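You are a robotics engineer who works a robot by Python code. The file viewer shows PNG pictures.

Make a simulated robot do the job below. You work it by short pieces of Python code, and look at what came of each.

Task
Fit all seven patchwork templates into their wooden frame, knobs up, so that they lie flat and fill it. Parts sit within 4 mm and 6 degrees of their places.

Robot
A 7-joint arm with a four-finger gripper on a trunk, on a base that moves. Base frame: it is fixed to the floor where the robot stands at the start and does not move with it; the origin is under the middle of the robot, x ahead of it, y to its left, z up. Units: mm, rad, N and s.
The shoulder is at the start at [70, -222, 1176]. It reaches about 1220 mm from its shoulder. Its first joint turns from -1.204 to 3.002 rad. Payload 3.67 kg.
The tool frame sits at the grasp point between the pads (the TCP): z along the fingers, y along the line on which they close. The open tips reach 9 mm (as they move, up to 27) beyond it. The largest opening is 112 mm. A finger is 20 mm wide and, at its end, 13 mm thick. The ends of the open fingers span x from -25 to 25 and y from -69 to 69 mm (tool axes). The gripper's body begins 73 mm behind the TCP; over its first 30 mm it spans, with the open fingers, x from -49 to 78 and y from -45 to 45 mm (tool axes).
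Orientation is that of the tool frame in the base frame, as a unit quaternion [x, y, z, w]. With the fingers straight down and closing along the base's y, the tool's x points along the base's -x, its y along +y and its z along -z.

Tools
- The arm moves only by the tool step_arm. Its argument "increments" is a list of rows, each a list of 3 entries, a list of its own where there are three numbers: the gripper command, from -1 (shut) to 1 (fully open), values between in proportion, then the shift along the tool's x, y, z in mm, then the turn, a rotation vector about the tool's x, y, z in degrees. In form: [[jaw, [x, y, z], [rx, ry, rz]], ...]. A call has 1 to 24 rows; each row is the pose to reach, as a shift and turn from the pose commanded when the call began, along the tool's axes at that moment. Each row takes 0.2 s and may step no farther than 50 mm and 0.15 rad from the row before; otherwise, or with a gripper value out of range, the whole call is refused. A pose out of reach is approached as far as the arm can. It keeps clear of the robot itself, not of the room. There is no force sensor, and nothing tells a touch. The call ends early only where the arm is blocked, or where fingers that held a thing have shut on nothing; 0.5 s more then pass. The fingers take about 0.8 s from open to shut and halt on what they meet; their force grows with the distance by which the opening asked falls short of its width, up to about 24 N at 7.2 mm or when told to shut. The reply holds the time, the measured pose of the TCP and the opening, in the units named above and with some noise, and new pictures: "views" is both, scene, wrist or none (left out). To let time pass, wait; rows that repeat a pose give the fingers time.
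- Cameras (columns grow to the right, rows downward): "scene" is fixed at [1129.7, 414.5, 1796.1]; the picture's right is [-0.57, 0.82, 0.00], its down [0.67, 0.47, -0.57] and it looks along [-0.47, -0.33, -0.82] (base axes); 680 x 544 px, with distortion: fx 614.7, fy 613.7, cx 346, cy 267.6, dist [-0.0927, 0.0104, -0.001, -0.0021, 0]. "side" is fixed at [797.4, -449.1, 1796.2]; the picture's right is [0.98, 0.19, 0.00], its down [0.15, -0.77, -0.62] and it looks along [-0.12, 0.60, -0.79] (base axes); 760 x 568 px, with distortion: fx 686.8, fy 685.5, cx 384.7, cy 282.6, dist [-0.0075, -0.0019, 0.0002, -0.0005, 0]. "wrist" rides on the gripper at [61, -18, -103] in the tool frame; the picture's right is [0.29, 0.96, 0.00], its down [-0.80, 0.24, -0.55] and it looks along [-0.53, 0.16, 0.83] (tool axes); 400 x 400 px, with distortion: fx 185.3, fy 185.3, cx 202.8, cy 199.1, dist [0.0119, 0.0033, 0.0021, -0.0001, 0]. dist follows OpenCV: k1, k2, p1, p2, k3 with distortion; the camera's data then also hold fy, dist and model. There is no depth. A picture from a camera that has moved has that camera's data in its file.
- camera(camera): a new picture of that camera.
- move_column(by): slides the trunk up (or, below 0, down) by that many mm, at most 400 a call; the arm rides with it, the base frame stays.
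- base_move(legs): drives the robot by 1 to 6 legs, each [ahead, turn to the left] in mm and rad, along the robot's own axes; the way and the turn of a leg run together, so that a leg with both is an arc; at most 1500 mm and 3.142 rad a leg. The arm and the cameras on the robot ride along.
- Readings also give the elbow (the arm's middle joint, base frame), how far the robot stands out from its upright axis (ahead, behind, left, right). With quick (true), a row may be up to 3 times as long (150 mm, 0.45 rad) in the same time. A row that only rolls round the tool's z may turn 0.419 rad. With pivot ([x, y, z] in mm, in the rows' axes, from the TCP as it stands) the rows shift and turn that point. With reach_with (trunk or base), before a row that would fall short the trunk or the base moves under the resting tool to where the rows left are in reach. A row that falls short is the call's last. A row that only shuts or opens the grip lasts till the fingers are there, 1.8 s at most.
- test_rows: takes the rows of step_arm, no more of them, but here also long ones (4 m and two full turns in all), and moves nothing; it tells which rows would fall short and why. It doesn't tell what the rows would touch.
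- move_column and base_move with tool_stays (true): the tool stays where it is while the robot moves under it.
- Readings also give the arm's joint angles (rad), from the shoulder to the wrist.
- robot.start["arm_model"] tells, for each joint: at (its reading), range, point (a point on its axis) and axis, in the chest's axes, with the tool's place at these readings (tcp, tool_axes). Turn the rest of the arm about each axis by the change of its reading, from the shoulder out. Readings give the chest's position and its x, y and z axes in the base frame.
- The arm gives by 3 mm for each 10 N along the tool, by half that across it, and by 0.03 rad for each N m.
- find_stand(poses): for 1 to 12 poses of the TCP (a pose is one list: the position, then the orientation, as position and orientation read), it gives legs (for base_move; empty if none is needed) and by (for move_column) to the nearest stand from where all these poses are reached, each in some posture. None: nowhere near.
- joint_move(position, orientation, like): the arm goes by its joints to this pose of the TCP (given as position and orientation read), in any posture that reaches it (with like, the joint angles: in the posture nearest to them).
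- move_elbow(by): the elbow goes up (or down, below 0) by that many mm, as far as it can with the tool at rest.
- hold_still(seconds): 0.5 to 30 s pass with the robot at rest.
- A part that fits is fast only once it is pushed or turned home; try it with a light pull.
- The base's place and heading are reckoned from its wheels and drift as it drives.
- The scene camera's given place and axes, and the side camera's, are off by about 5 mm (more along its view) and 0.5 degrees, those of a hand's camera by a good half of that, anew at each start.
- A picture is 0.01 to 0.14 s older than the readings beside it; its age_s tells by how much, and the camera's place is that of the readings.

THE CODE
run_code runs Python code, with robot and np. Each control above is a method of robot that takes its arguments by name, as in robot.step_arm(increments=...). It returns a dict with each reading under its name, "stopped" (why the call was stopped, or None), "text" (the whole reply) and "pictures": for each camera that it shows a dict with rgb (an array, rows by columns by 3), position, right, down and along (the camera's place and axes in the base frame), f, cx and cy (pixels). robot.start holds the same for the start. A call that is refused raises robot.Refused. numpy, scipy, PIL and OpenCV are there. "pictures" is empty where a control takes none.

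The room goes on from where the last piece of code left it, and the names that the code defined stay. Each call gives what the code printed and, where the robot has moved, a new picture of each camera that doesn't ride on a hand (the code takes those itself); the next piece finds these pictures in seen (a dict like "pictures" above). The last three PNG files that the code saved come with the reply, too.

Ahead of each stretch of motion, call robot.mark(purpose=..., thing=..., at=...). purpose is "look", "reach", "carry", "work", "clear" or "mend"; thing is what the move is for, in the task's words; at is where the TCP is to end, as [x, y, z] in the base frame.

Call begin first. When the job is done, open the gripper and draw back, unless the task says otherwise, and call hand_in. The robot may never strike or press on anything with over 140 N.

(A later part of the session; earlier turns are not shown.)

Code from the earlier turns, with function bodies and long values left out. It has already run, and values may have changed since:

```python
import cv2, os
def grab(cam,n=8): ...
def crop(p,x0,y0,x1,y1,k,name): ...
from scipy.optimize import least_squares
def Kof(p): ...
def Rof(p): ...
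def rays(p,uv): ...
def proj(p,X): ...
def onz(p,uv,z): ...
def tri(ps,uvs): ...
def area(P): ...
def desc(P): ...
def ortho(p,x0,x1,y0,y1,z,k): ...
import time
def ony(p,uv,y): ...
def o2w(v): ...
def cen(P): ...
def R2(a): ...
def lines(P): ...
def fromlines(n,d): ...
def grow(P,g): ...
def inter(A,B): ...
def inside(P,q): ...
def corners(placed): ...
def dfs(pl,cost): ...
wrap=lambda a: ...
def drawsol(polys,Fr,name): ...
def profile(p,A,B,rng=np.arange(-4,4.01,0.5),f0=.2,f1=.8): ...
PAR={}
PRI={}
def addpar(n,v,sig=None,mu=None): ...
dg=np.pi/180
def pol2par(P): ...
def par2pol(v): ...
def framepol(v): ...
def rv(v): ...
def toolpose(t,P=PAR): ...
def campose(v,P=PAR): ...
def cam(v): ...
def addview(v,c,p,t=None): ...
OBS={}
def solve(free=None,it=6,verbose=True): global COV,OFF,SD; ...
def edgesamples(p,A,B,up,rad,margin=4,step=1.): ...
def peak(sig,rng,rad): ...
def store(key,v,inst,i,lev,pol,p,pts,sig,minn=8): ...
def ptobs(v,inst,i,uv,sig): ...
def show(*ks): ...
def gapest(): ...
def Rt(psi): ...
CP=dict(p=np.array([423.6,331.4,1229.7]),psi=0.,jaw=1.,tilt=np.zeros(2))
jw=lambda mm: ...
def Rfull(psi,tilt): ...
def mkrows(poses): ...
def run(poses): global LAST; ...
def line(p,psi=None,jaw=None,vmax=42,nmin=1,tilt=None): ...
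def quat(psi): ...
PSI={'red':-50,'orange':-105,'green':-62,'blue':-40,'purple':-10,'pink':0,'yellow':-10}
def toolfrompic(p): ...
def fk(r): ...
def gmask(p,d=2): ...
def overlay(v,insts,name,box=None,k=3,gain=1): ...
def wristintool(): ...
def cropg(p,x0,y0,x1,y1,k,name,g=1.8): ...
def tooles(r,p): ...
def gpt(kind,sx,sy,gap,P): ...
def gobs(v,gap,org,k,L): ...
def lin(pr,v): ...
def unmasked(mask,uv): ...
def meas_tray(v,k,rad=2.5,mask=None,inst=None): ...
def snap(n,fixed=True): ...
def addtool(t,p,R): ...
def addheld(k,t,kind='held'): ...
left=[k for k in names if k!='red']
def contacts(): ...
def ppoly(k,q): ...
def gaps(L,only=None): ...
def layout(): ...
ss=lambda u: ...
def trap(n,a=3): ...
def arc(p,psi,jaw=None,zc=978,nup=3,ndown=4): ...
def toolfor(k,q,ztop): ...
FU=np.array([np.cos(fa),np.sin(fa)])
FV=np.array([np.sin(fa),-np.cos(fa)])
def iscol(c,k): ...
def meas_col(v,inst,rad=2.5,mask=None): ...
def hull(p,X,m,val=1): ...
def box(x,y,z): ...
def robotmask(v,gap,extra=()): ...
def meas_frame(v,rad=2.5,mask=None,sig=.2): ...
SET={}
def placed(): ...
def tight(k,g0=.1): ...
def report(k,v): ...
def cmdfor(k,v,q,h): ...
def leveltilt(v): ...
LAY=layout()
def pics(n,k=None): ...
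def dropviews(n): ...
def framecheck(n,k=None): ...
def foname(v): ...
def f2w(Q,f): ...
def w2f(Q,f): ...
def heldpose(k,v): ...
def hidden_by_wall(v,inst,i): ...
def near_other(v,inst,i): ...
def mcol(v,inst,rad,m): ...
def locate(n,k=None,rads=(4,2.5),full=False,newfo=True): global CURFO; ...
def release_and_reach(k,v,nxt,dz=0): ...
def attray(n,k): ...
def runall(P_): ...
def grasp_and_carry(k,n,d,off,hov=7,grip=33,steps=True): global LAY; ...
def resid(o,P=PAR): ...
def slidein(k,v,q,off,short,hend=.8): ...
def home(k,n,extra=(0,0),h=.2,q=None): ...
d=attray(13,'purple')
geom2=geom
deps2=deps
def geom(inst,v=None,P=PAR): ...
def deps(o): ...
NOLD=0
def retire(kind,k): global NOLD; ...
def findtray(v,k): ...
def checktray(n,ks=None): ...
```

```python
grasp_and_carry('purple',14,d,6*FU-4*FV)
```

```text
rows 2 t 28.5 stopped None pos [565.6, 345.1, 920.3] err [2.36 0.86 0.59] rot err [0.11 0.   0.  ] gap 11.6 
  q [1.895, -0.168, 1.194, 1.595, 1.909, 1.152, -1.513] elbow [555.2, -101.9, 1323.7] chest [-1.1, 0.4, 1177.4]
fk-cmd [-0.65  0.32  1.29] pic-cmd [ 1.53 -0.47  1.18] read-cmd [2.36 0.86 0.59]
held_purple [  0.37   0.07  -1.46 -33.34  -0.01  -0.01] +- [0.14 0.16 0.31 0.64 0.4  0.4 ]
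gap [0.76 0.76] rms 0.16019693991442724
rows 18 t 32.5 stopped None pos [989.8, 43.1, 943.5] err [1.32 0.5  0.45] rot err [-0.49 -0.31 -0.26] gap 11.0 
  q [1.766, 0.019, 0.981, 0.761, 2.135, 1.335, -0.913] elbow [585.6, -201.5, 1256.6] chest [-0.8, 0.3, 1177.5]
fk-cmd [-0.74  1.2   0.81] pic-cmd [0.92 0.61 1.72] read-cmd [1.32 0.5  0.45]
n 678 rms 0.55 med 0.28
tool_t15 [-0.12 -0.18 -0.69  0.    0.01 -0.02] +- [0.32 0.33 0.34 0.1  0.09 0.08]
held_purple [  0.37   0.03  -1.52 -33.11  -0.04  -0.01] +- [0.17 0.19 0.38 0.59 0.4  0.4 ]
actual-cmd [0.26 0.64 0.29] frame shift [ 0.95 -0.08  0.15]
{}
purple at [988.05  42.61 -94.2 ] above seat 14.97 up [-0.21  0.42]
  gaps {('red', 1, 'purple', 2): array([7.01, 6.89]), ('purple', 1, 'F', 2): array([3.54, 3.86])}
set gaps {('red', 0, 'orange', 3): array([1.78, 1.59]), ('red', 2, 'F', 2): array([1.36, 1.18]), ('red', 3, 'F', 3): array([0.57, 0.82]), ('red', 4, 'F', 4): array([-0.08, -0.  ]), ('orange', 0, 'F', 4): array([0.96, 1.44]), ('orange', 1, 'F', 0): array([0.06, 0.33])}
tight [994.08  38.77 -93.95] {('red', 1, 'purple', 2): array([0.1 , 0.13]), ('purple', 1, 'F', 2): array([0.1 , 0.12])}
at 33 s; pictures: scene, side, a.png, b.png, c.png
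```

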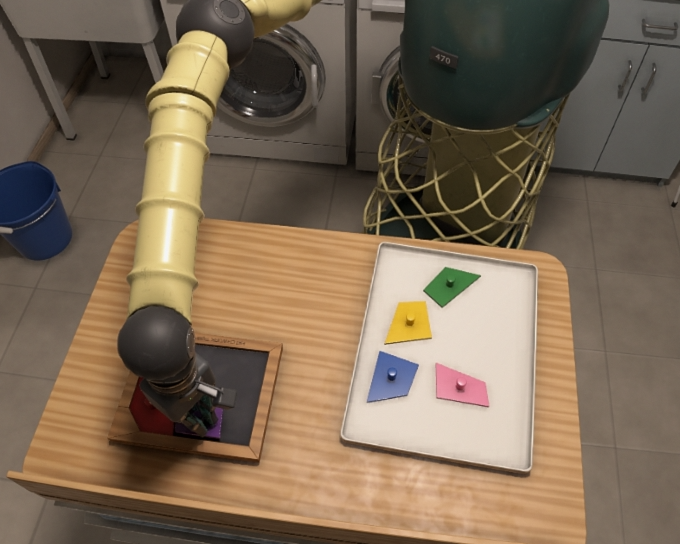

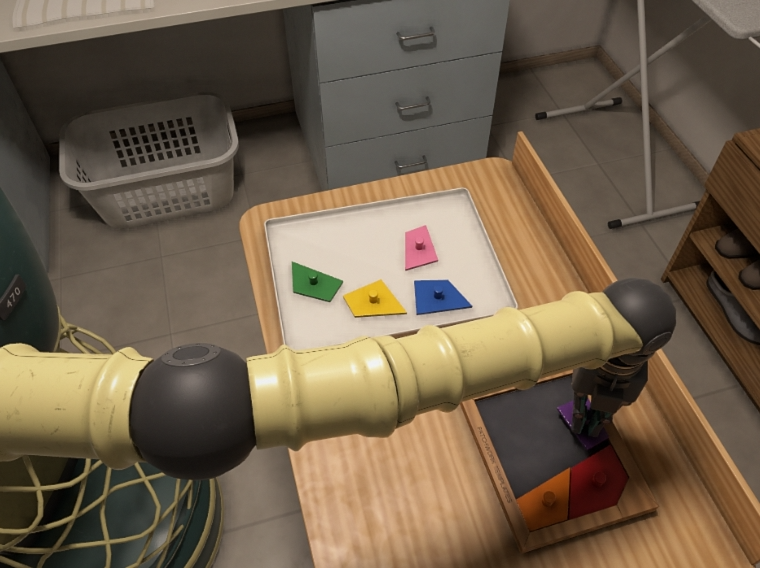

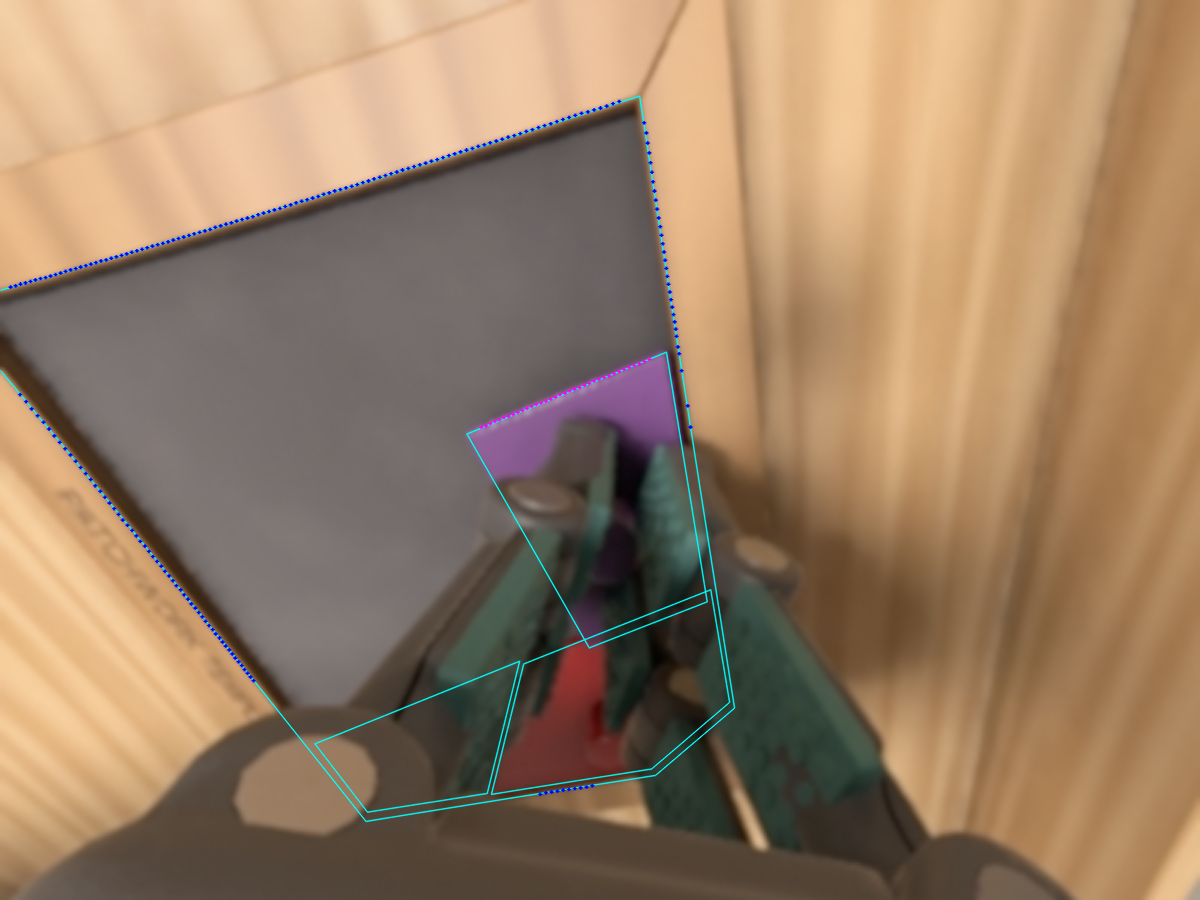

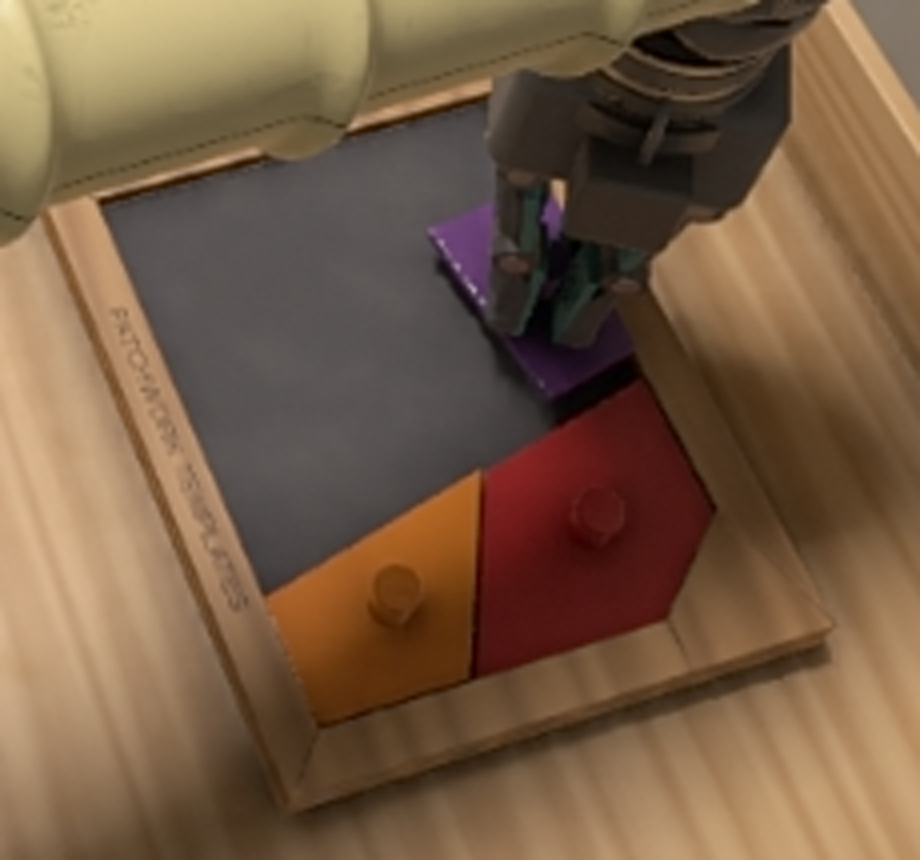

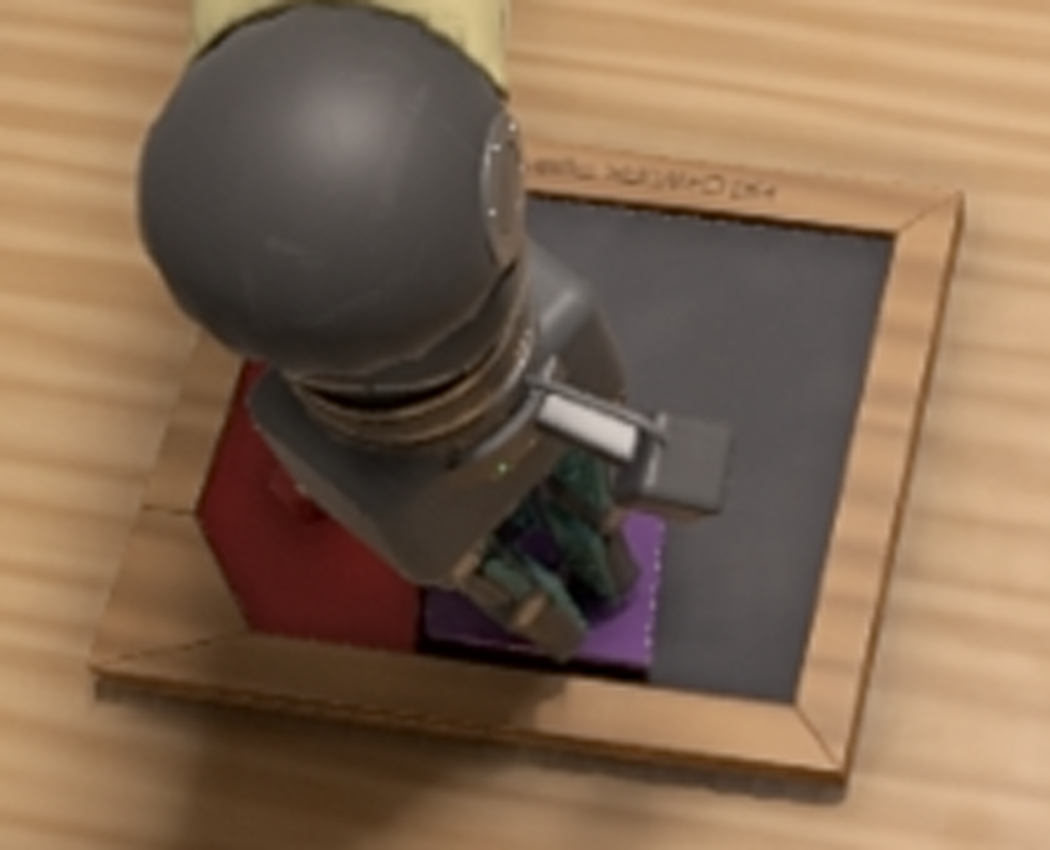

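```python
def refresh_set():
    for key in [q for q,o in OBS.items() if o.get('inst',('',))[0]=='set']: del OBS[key]
    for k in SET: addpar('set_'+k,PAR['set_'+k],[.6,.6,.008])
PRI['dset']=(np.array([-3.8]),np.array([.15]))
def lower(k,n,off,short,hend=.5):
    W='W%d'%n;q=tight(k);P_=slidein(k,W,q,off,short,hend)
    robot.mark(purpose='carry',thing=k+' patchwork template',at=[float(x) for x in cmdfor(k,W,q,0)[0]])
    run(P_);time.sleep(.5);snap(n+1);locate(n+1,k);pics(n+1,k);print('set',gaps(placed()))
lower('purple',15,6*FU-4*FV,1*FU-.7*FV)
```

```text
rows 6 t 34.0 stopped None pos [993.7, 38.5, 927.6] err [ 0.27 -0.83 -0.97] rot err [ 0.33  0.16 -0.02] gap 11.0 
  q [1.74, 0.016, 0.988, 0.728, 2.136, 1.335, -0.942] elbow [585.5, -200.8, 1245.6] chest [-1.0, 0.3, 1177.4]
fk-cmd [-1.02  0.63  1.64] pic-cmd [0.28 0.81 0.07] read-cmd [ 0.27 -0.83 -0.97]
tool_t16 [ 0.18  0.21  0.08 -0.    0.01 -0.06] +- [0.15 0.18 0.27 0.11 0.11 0.08]
held_purple [  0.35  -0.01  -1.57 -32.87  -0.1   -0.  ] +- [0.11 0.14 0.26 0.52 0.39 0.4 ]
actual-cmd [-0.06  0.46  0.47] frame shift [ 0.97 -0.    0.16]
{}
purple at [992.38  39.49 -93.9 ] above seat 0.91 up [ 0.29 -0.27]
  gaps {('red', 1, 'purple', 2): array([1.73, 1.79]), ('purple', 1, 'F', 2): array([1.31, 1.27])}
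set {('red', 0, 'orange', 3): array([1.69, 1.5 ]), ('red', 2, 'F', 2): array([1.48, 1.31]), ('red', 3, 'F', 3): array([0.62, 0.87]), ('red', 4, 'F', 4): array([-0.11, -0.03]), ('orange', 0, 'F', 4): array([0.95, 1.43]), ('orange', 1, 'F', 0): array([0.05, 0.32])}
at 34 s; pictures: scene, side, a.png, b.png, c.png
```

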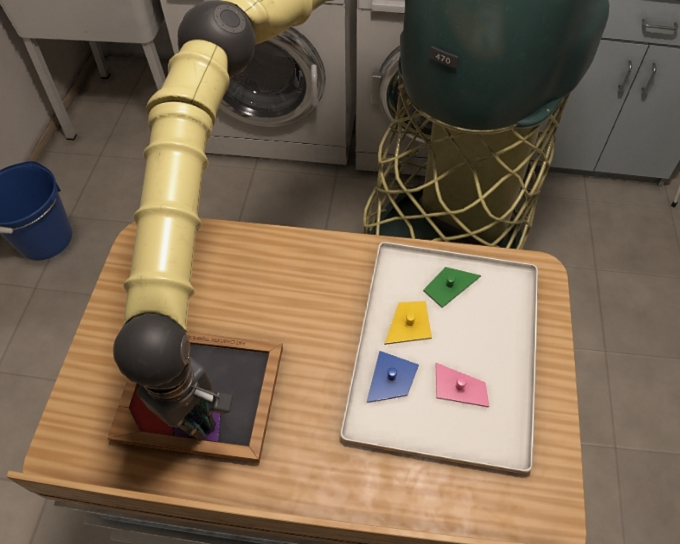

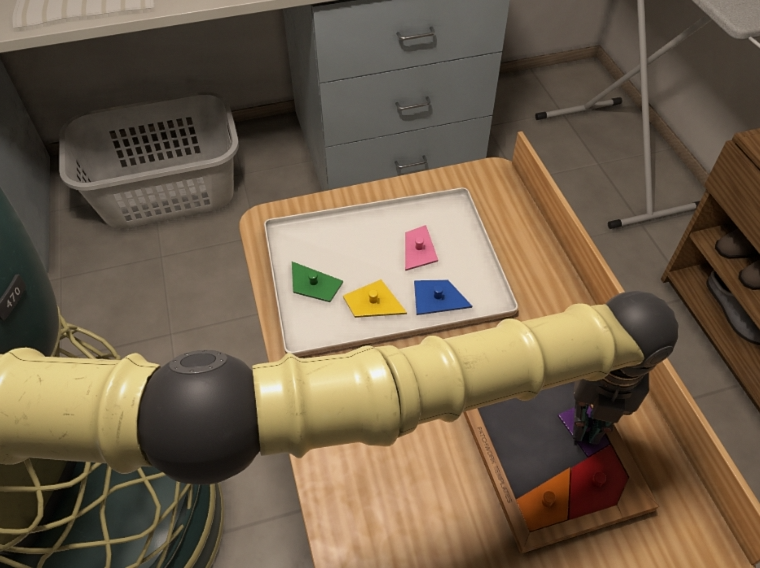

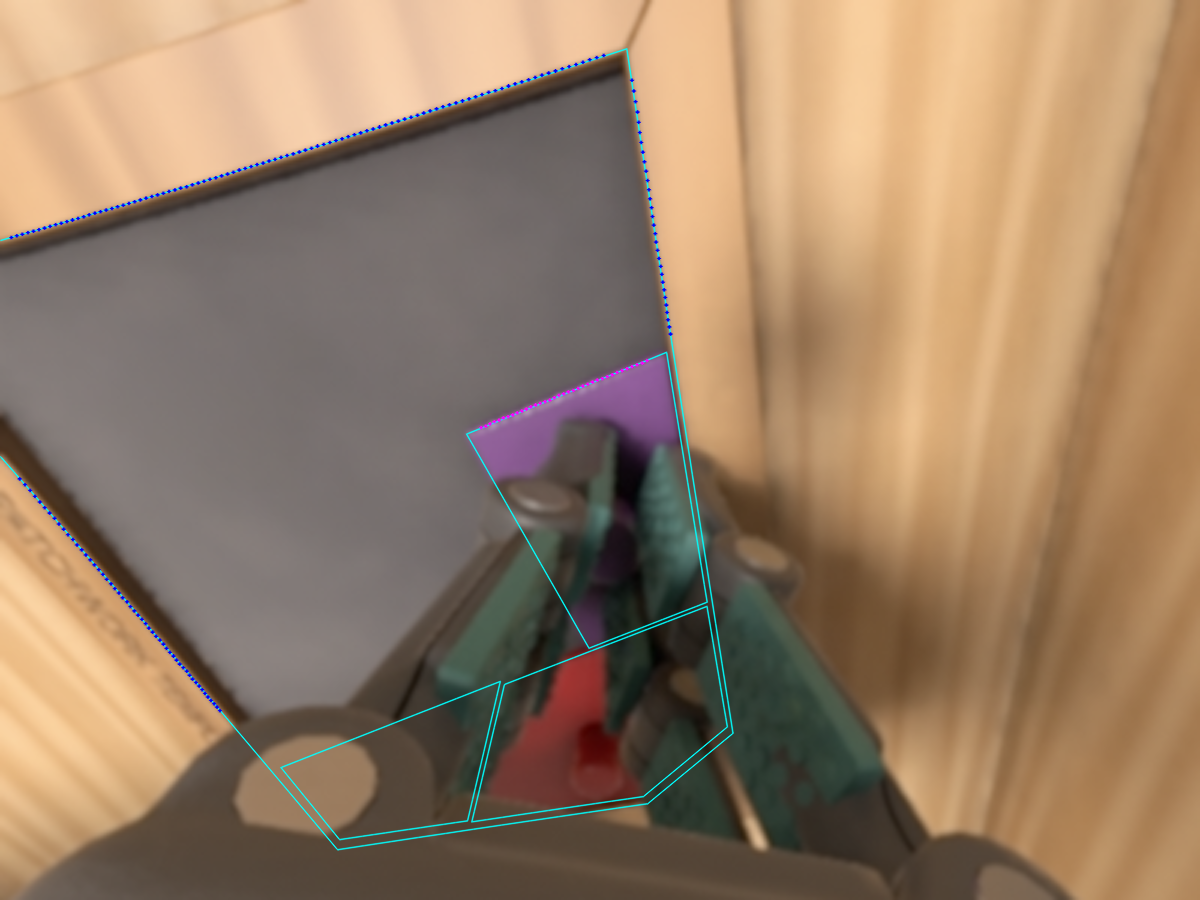

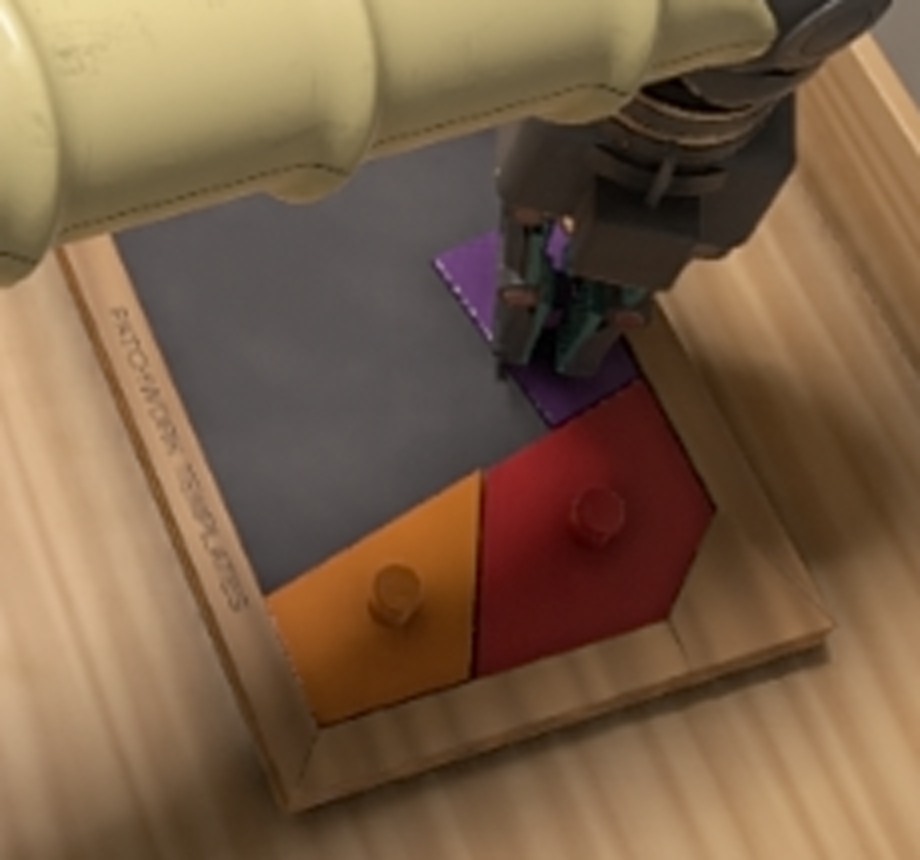

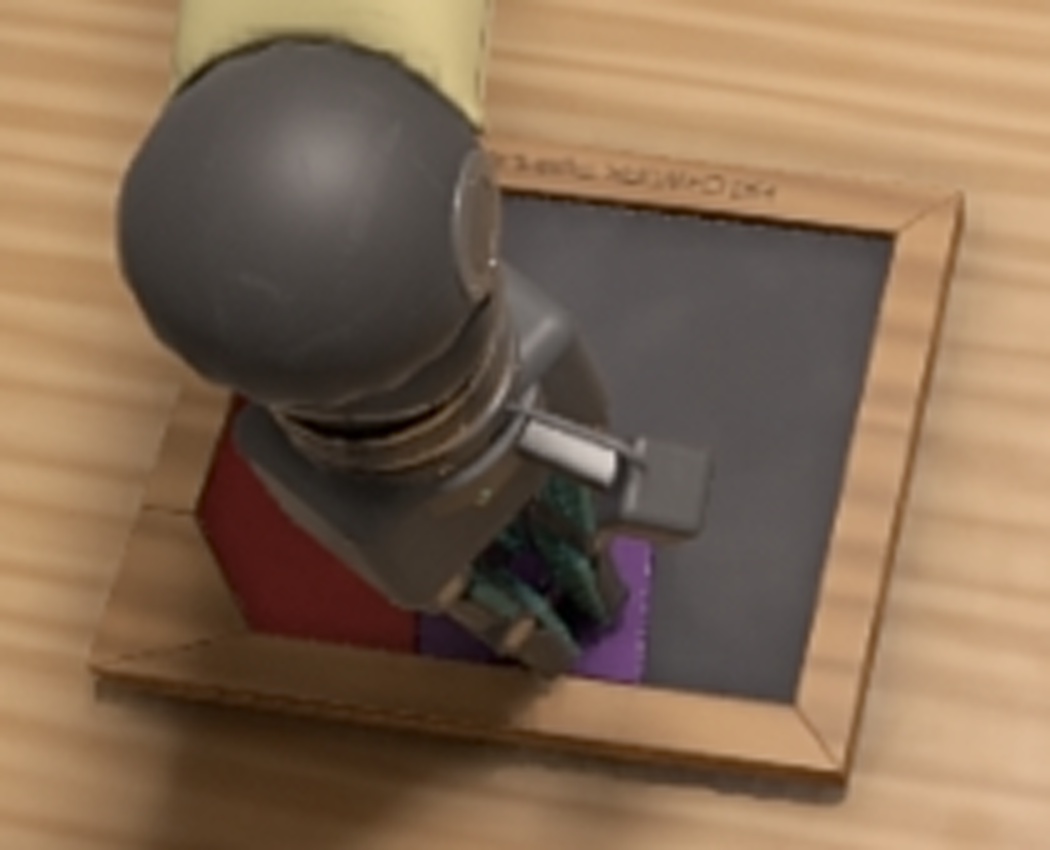

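```python
home('purple',16,(0,0),.3)
```

```text
move [ 1.7  -0.72 -0.61] -0.04656185864509155
rows 2 t 34.4 stopped None pos [994.8, 38.7, 928.7] err [-0.33  0.09  0.74] rot err [0.25 0.24 0.02] gap 11.0 
  q [1.737, 0.012, 0.988, 0.717, 2.136, 1.339, -0.948] elbow [588.4, -196.9, 1240.0] chest [-1.1, 0.4, 1177.5]
fk-cmd [-1.22  1.19  2.42] pic-cmd [0.21 2.08 1.38] read-cmd [-0.33  0.09  0.74]
tool_t17 [-0.02  0.09 -0.41  0.01 -0.01 -0.07] +- [0.15 0.18 0.27 0.11 0.11 0.08]
held_purple [  0.32  -0.04  -1.61 -32.66  -0.15   0.  ] +- [0.1  0.13 0.24 0.49 0.39 0.39]
actual-cmd [-0.54  1.21  1.19] frame shift [ 0.98 -0.01  0.16]
{}
purple at [993.55  39.5  -93.91] above seat 1.24 up [ 0.35 -0.21]
  gaps {('red', 1, 'purple', 2): array([0.98, 1.04]), ('purple', 1, 'F', 2): array([0.25, 0.23])}
set {('red', 0, 'orange', 3): array([1.62, 1.43]), ('red', 2, 'F', 2): array([1.58, 1.41]), ('red', 3, 'F', 3): array([0.67, 0.93]), ('red', 4, 'F', 4): array([-0.13, -0.06]), ('orange', 0, 'F', 4): array([0.95, 1.42]), ('orange', 1, 'F', 0): array([0.04, 0.31])}
at 34 s; pictures: scene, side, a.png, b.png, c.png
```

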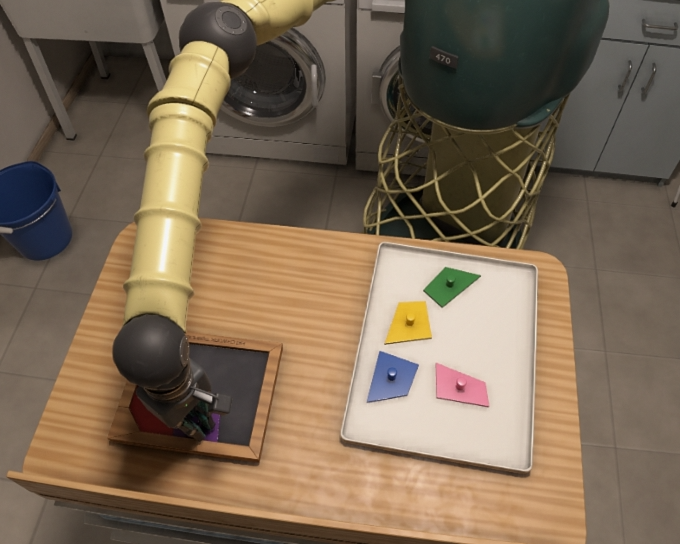

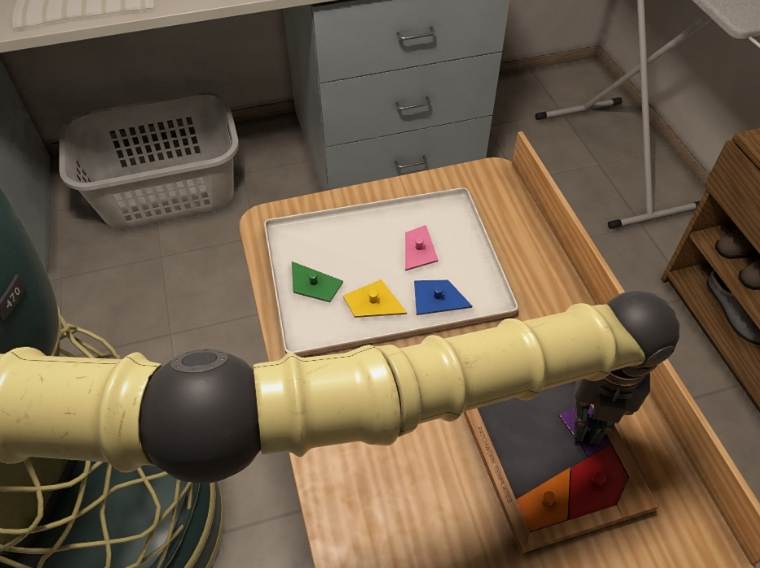

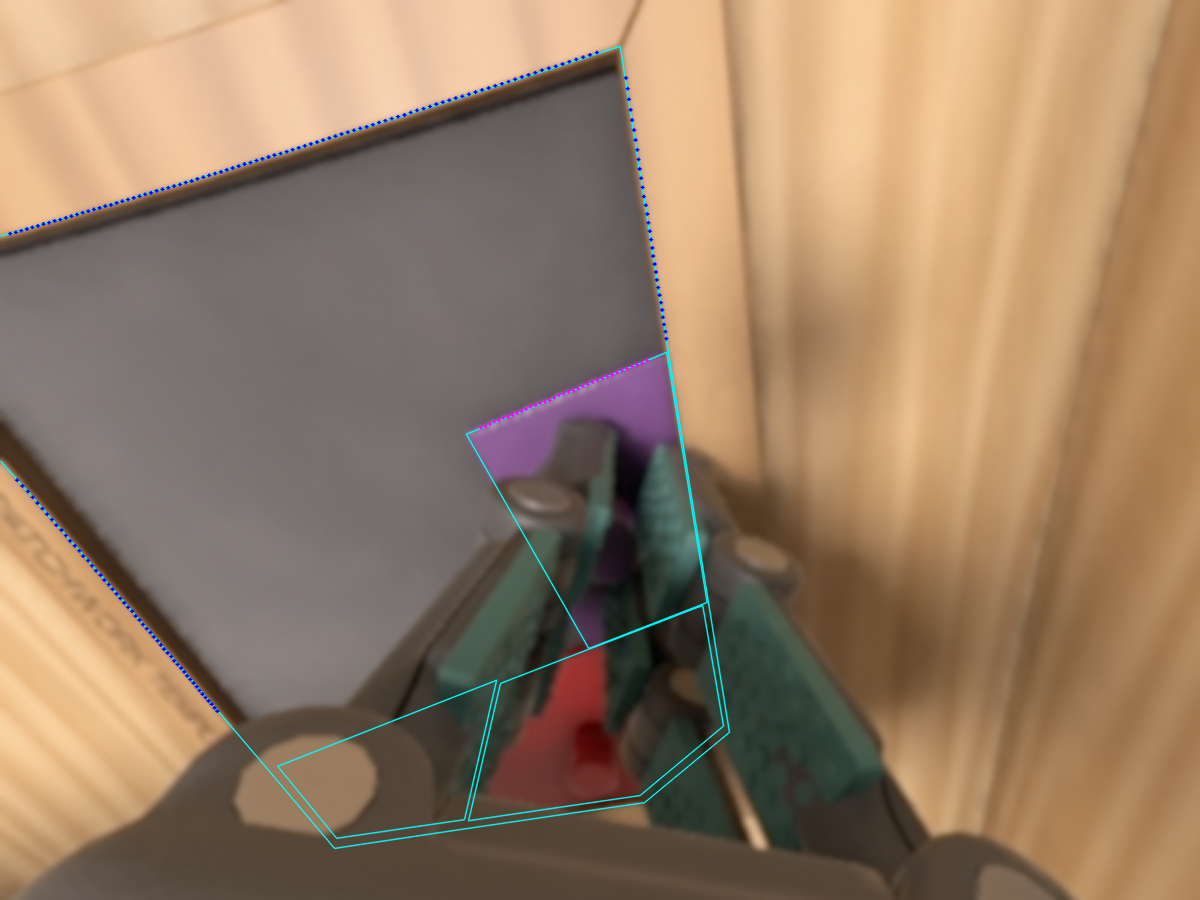

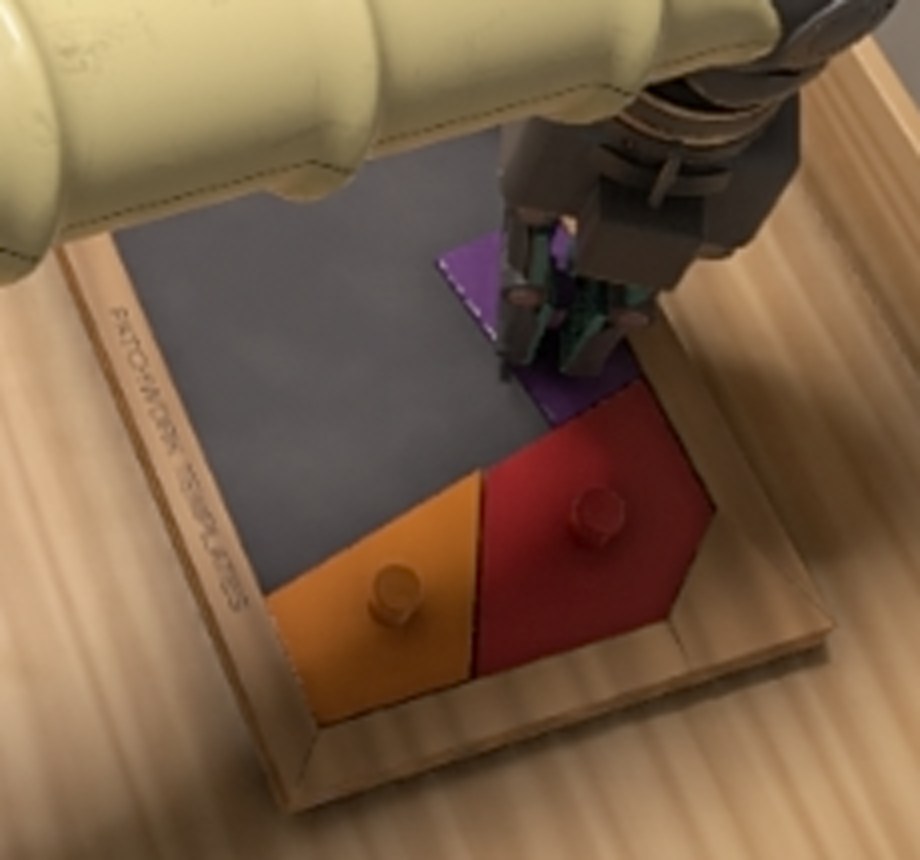

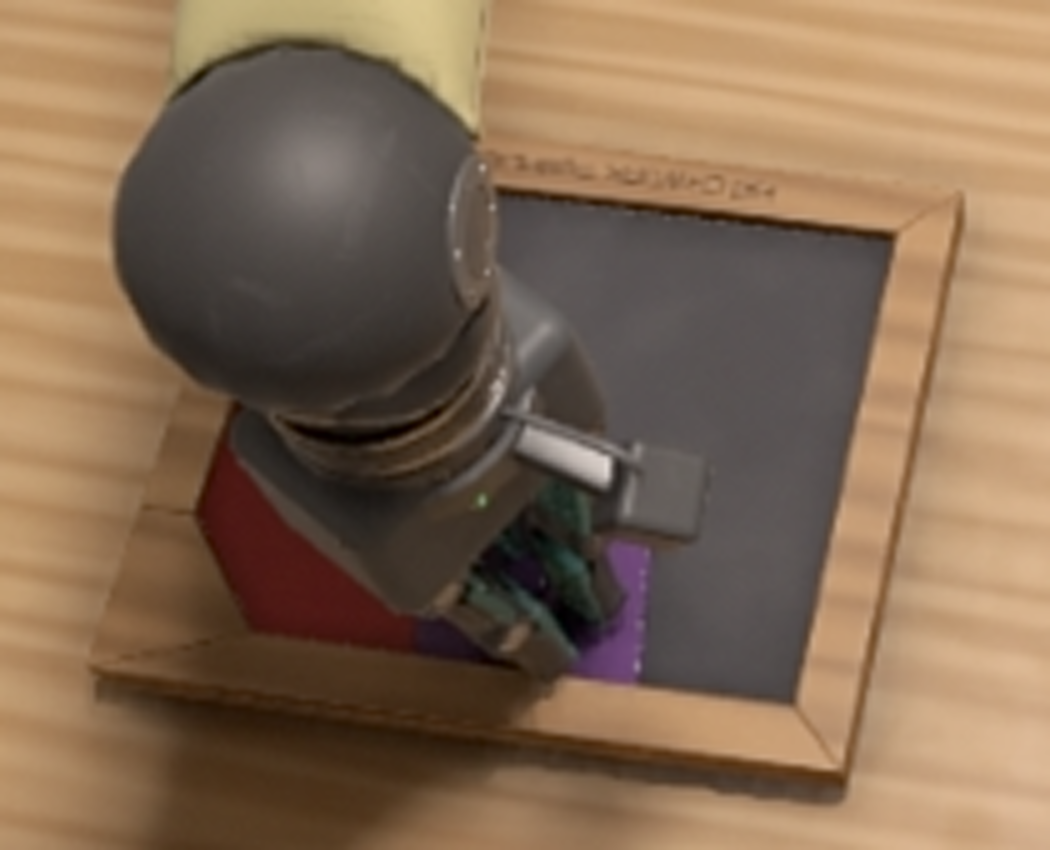

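```python
checktray(17)
PSI['yellow']=-60;PSI['pink']=-200
release_and_reach('purple','W17','yellow');time.sleep(.5)
PAR['set_red'][:]=[1009.0,-39.9,30.9*dg];refresh_set()
snap(18);d=attray(18,'yellow')
```

```text
tray green [0.31 0.07 0.05] 0.3
tray yellow [1.02 0.4  0.4 ] 0.37
tray blue [ 0.48 -0.91 -0.32] 0.34
tray pink [ 0.19  0.25 -0.18] 0.28
rows 1 t 35.0 stopped None pos [995.2, 37.4, 928.5] err [ 0.07 -1.21  0.54] rot err [0.33 0.16 0.02] gap 26.1 
  q [1.737, 0.012, 0.988, 0.717, 2.136, 1.339, -0.948] elbow [585.6, -199.3, 1242.9] chest [-1.0, 0.2, 1177.4]
rows 16 t 38.8 stopped None pos [651.3, 210.7, 921.1] err [0.76 0.1  1.02] rot err [ 0.04 -0.16 -0.26] gap 30.0 
  q [1.991, 0.023, 1.03, 1.674, 1.995, 1.044, -0.672] elbow [555.0, -204.4, 1371.0] chest [0.5, -1.0, 1175.7]
fk-cmd [ 1.02 -0.56  1.66] pic-cmd [ 0.31  0.99 -0.23] read-cmd [0.76 0.1  1.02]
n 746 rms 0.53 med 0.31
tool_t18 [-0.05  0.25  0.32  0.01  0.05 -0.03] +- [0.26 0.26 0.3  0.1  0.09 0.06]
actual-cmd [0.68 0.35 1.22] frame shift [ 1.   -0.09  0.15]
{('D18', 'F', 4): array([-0.5,  1.9])}
knob-tool [ -0.35  -0.37 -34.11] in tool [-0.14 -0.56 34.11]
set gaps {('red', 0, 'orange', 3): array([1.06, 1.3 ]), ('red', 1, 'purple', 2): array([0.15, 0.44]), ('red', 2, 'F', 2): array([1.46, 1.56]), ('red', 3, 'F', 3): array([0.95, 1.46]), ('red', 4, 'F', 4): array([0.32, 0.78]), ('purple', 1, 'F', 2): array([ 0.06, -0.05]), ('orange', 0, 'F', 4): array([1.06, 1.54]), ('orange', 1, 'F', 0): array([-0.03,  0.27])}
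zf [898.65   0.     0.  ] +- [0.42 0.   0.  ]
dset [-3.67] +- [0.14]
set_red [1008.19  -40.34   30.57] +- [0.38 0.47 0.38]
set_orange [943.36 -79.82  83.53] +- [0.37 0.39 0.32]
set_purple [993.98  39.26 -93.85] +- [0.31 0.31 0.37]
at 39 s; pictures: scene, side, a.png, b.png, c.png
```

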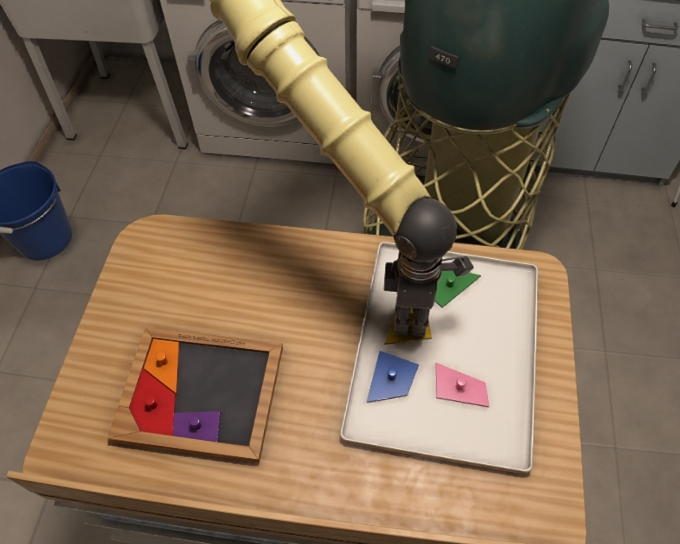

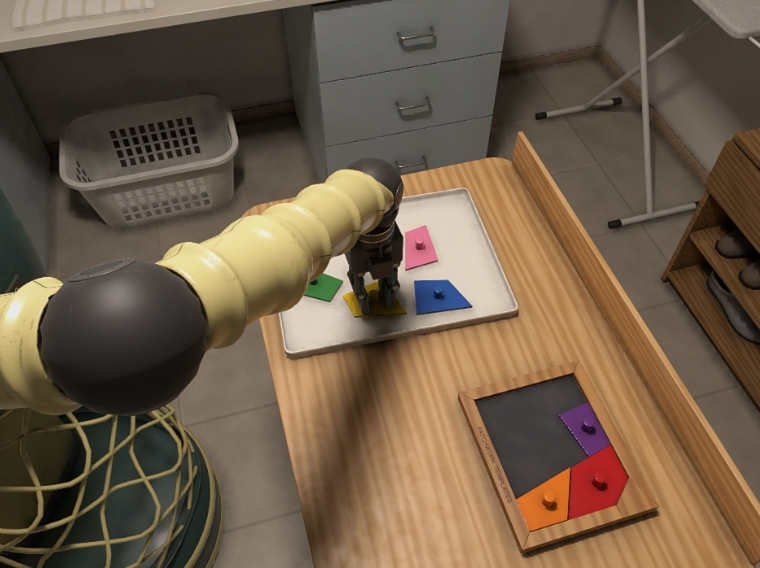

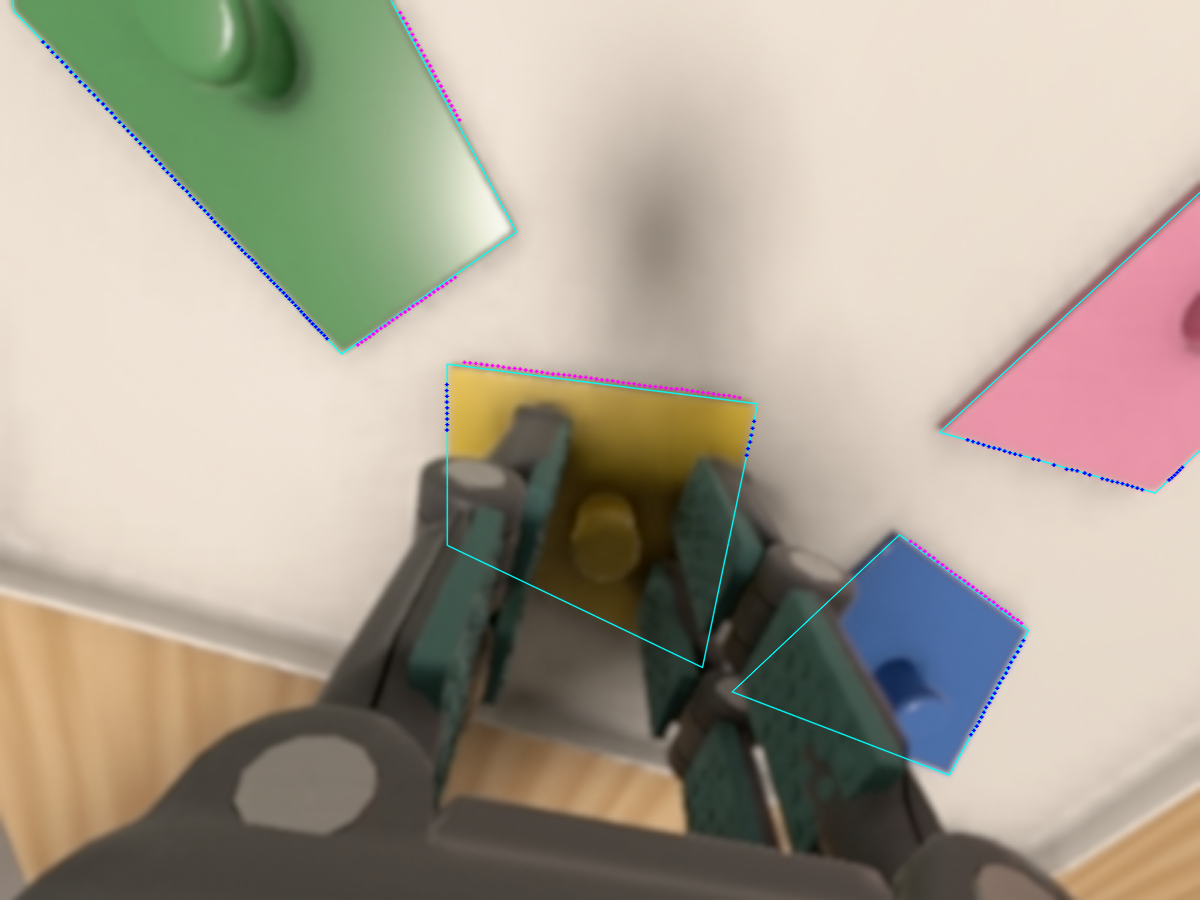

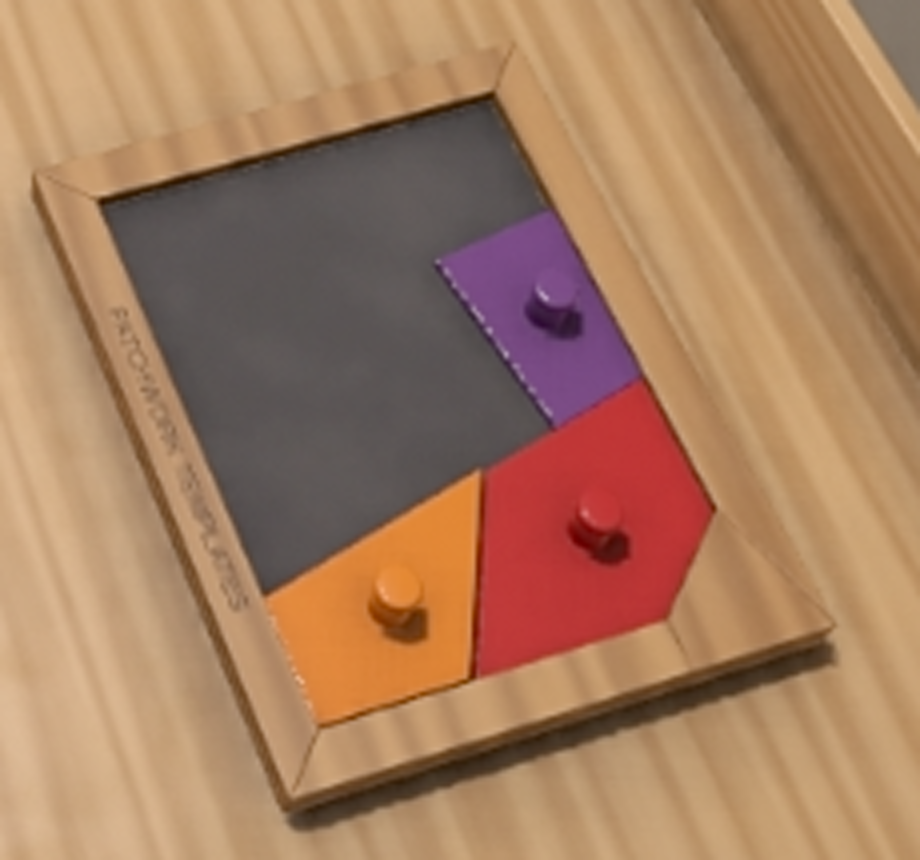

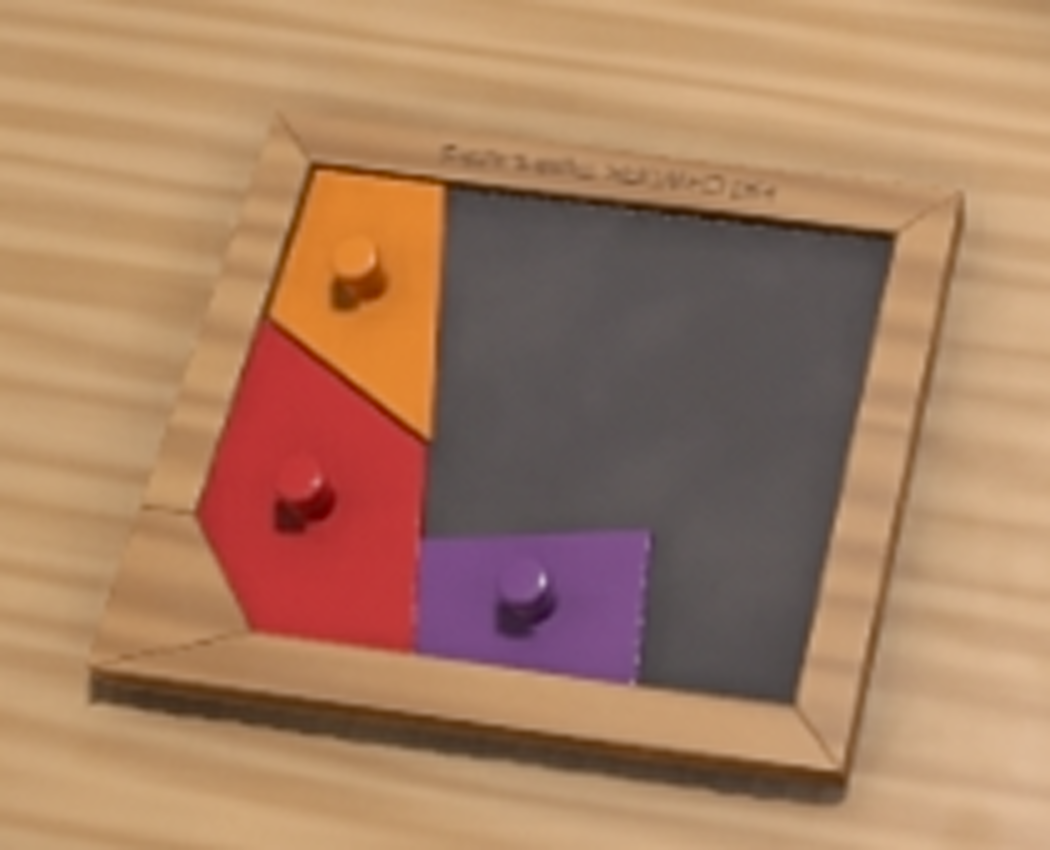

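```python
ORDER=['red','orange','purple','yellow','pink','green','blue']
def tightall(g0=.08):
    L={}
    for k in ORDER:
        def f(q):
            g=gaps({**L,k:q},k);out=[]
            for key,v in g.items():
                w=.05 if key in (('green',1,'F',1),) else 1
                v=v-g0;out.append(np.where(v<0,4*v,w*v))
            return np.concatenate(out)
        L[k]=least_squares(f,LAY[k]).x
    return L
tight_meas=tight
def tight(k): return tightall()[k]
TL=tightall()
for k in ORDER: print(k,TL[k]*[1,1,1/dg],(TL[k]-LAY[k])*[1,1,1/dg])
print(gaps(TL,'blue'),gaps(TL,'pink'),gaps(TL,'green'))
grasp_and_carry('yellow',19,d,5*FU-5*FV)
```

```text
red [1009.58  -39.87   31.01] [ 0.88 -0.26  0.06]
orange [944.76 -80.3   83.48] [ 0.48 -0.15 -0.05]
purple [994.13  38.77 -93.93] [ 1.3  -1.12  0.09]
yellow [952.78   1.29 -92.88] [ 1.3  -0.26 -0.03]
pink [ 903.77  -29.25 -176.54] [ 0.98 -0.82 -0.19]
green [947.62  82.8   41.46] [ 1.39 -1.29 -0.36]
blue [881.8   39.14  14.42] [ 0.62 -0.65 -0.28]
{('green', 0, 'blue', 2): array([0.8 , 0.93]), ('yellow', 0, 'blue', 3): array([0.81, 0.77]), ('blue', 3, 'pink', 3): array([1.32, 1.42]), ('blue', 0, 'F', 0): array([0.89, 1.13]), ('blue', 1, 'F', 1): array([1.38, 1.92])} {('yellow', 3, 'pink', 0): array([1.23, 1.01]), ('blue', 3, 'pink', 3): array([1.32, 1.42]), ('pink', 1, 'orange', 2): array([0.04, 0.22]), ('pink', 2, 'F', 0): array([0.9 , 1.16])} {('green', 3, 'yellow', 0): array([0.01, 0.06]), ('green', 0, 'blue', 2): array([0.8 , 0.93]), ('green', 3, 'purple', 0): array([0.42, 1.05]), ('green', 1, 'F', 1): array([2.42, 2.92]), ('green', 2, 'F', 2): array([0.05, 0.51])}
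rows 2 t 39.5 stopped None pos [650.4, 210.1, 919.2] err [ 0.21 -0.13  0.23] rot err [ 0.    0.   -0.16] gap 11.4 
  q [1.991, 0.023, 1.028, 1.676, 1.993, 1.042, -0.67] elbow [555.0, -204.4, 1371.0] chest [0.6, -0.8, 1175.7]
fk-cmd [ 1.14 -0.75  1.54] pic-cmd [0.88 1.75 0.4 ] read-cmd [ 0.21 -0.13  0.23]
held_yellow [  0.46  -0.03  59.78 -32.53  -0.12  -0.11] +- [0.08 0.08 0.17 0.2  0.29 0.32]
gap [0.82 0.82] rms 0.1437524701324997
rows 18 t 43.6 stopped None pos [947.3, 5.4, 942.4] err [-0.16  1.87  0.22] rot err [-0.22 -0.05  0.05] gap 11.4 
  q [1.906, 0.101, 0.801, 1.037, 2.279, 1.183, 0.175] elbow [568.1, -244.4, 1321.9] chest [0.8, 0.0, 1176.1]
fk-cmd [-0.78  2.29 -0.3 ] pic-cmd [-1.96  2.01  0.41] read-cmd [-0.16  1.87  0.22]
n 832 rms 0.53 med 0.29
tool_t20 [-0.28  0.17  0.04  0.02  0.07  0.01] +- [0.26 0.27 0.29 0.1  0.1  0.07]
held_yellow [  0.44  -0.    59.86 -32.55  -0.23  -0.15] +- [0.14 0.13 0.26 0.35 0.29 0.32]
actual-cmd [-1.23  2.25  0.11] frame shift [ 1.01 -0.09  0.16]
{('W20', 'yellow', 1): array([-2.6,  0.6])}
yellow at [944.82   5.62 -92.74] above seat 14.67 up [ 0.28 -0.  ]
  gaps {('yellow', 2, 'orange', 2): array([7.14, 7.14]), ('yellow', 2, 'red', 1): array([8.73, 8.47]), ('yellow', 1, 'purple', 3): array([3.83, 4.29])}
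set gaps {('red', 0, 'orange', 3): array([0.98, 1.3 ]), ('red', 1, 'purple', 2): array([0.07, 0.51]), ('red', 2, 'F', 2): array([1.52, 1.67]), ('red', 3, 'F', 3): array([0.85, 1.41]), ('red', 4, 'F', 4): array([0.12, 0.64]), ('purple', 1, 'F', 2): array([ 0.2 , -0.22]), ('orange', 0, 'F', 4): array([1.1 , 1.58]), ('orange', 1, 'F', 0): array([0.01, 0.31])}
tight [952.82   1.29 -92.86] {('yellow', 2, 'orange', 2): array([-1.32, -1.23]), ('yellow', 2, 'red', 1): array([0.22, 0.02]), ('yellow', 1, 'purple', 3): array([0.04, 0.65])}
at 44 s; pictures: scene, side, a.png, b.png, c.png
```

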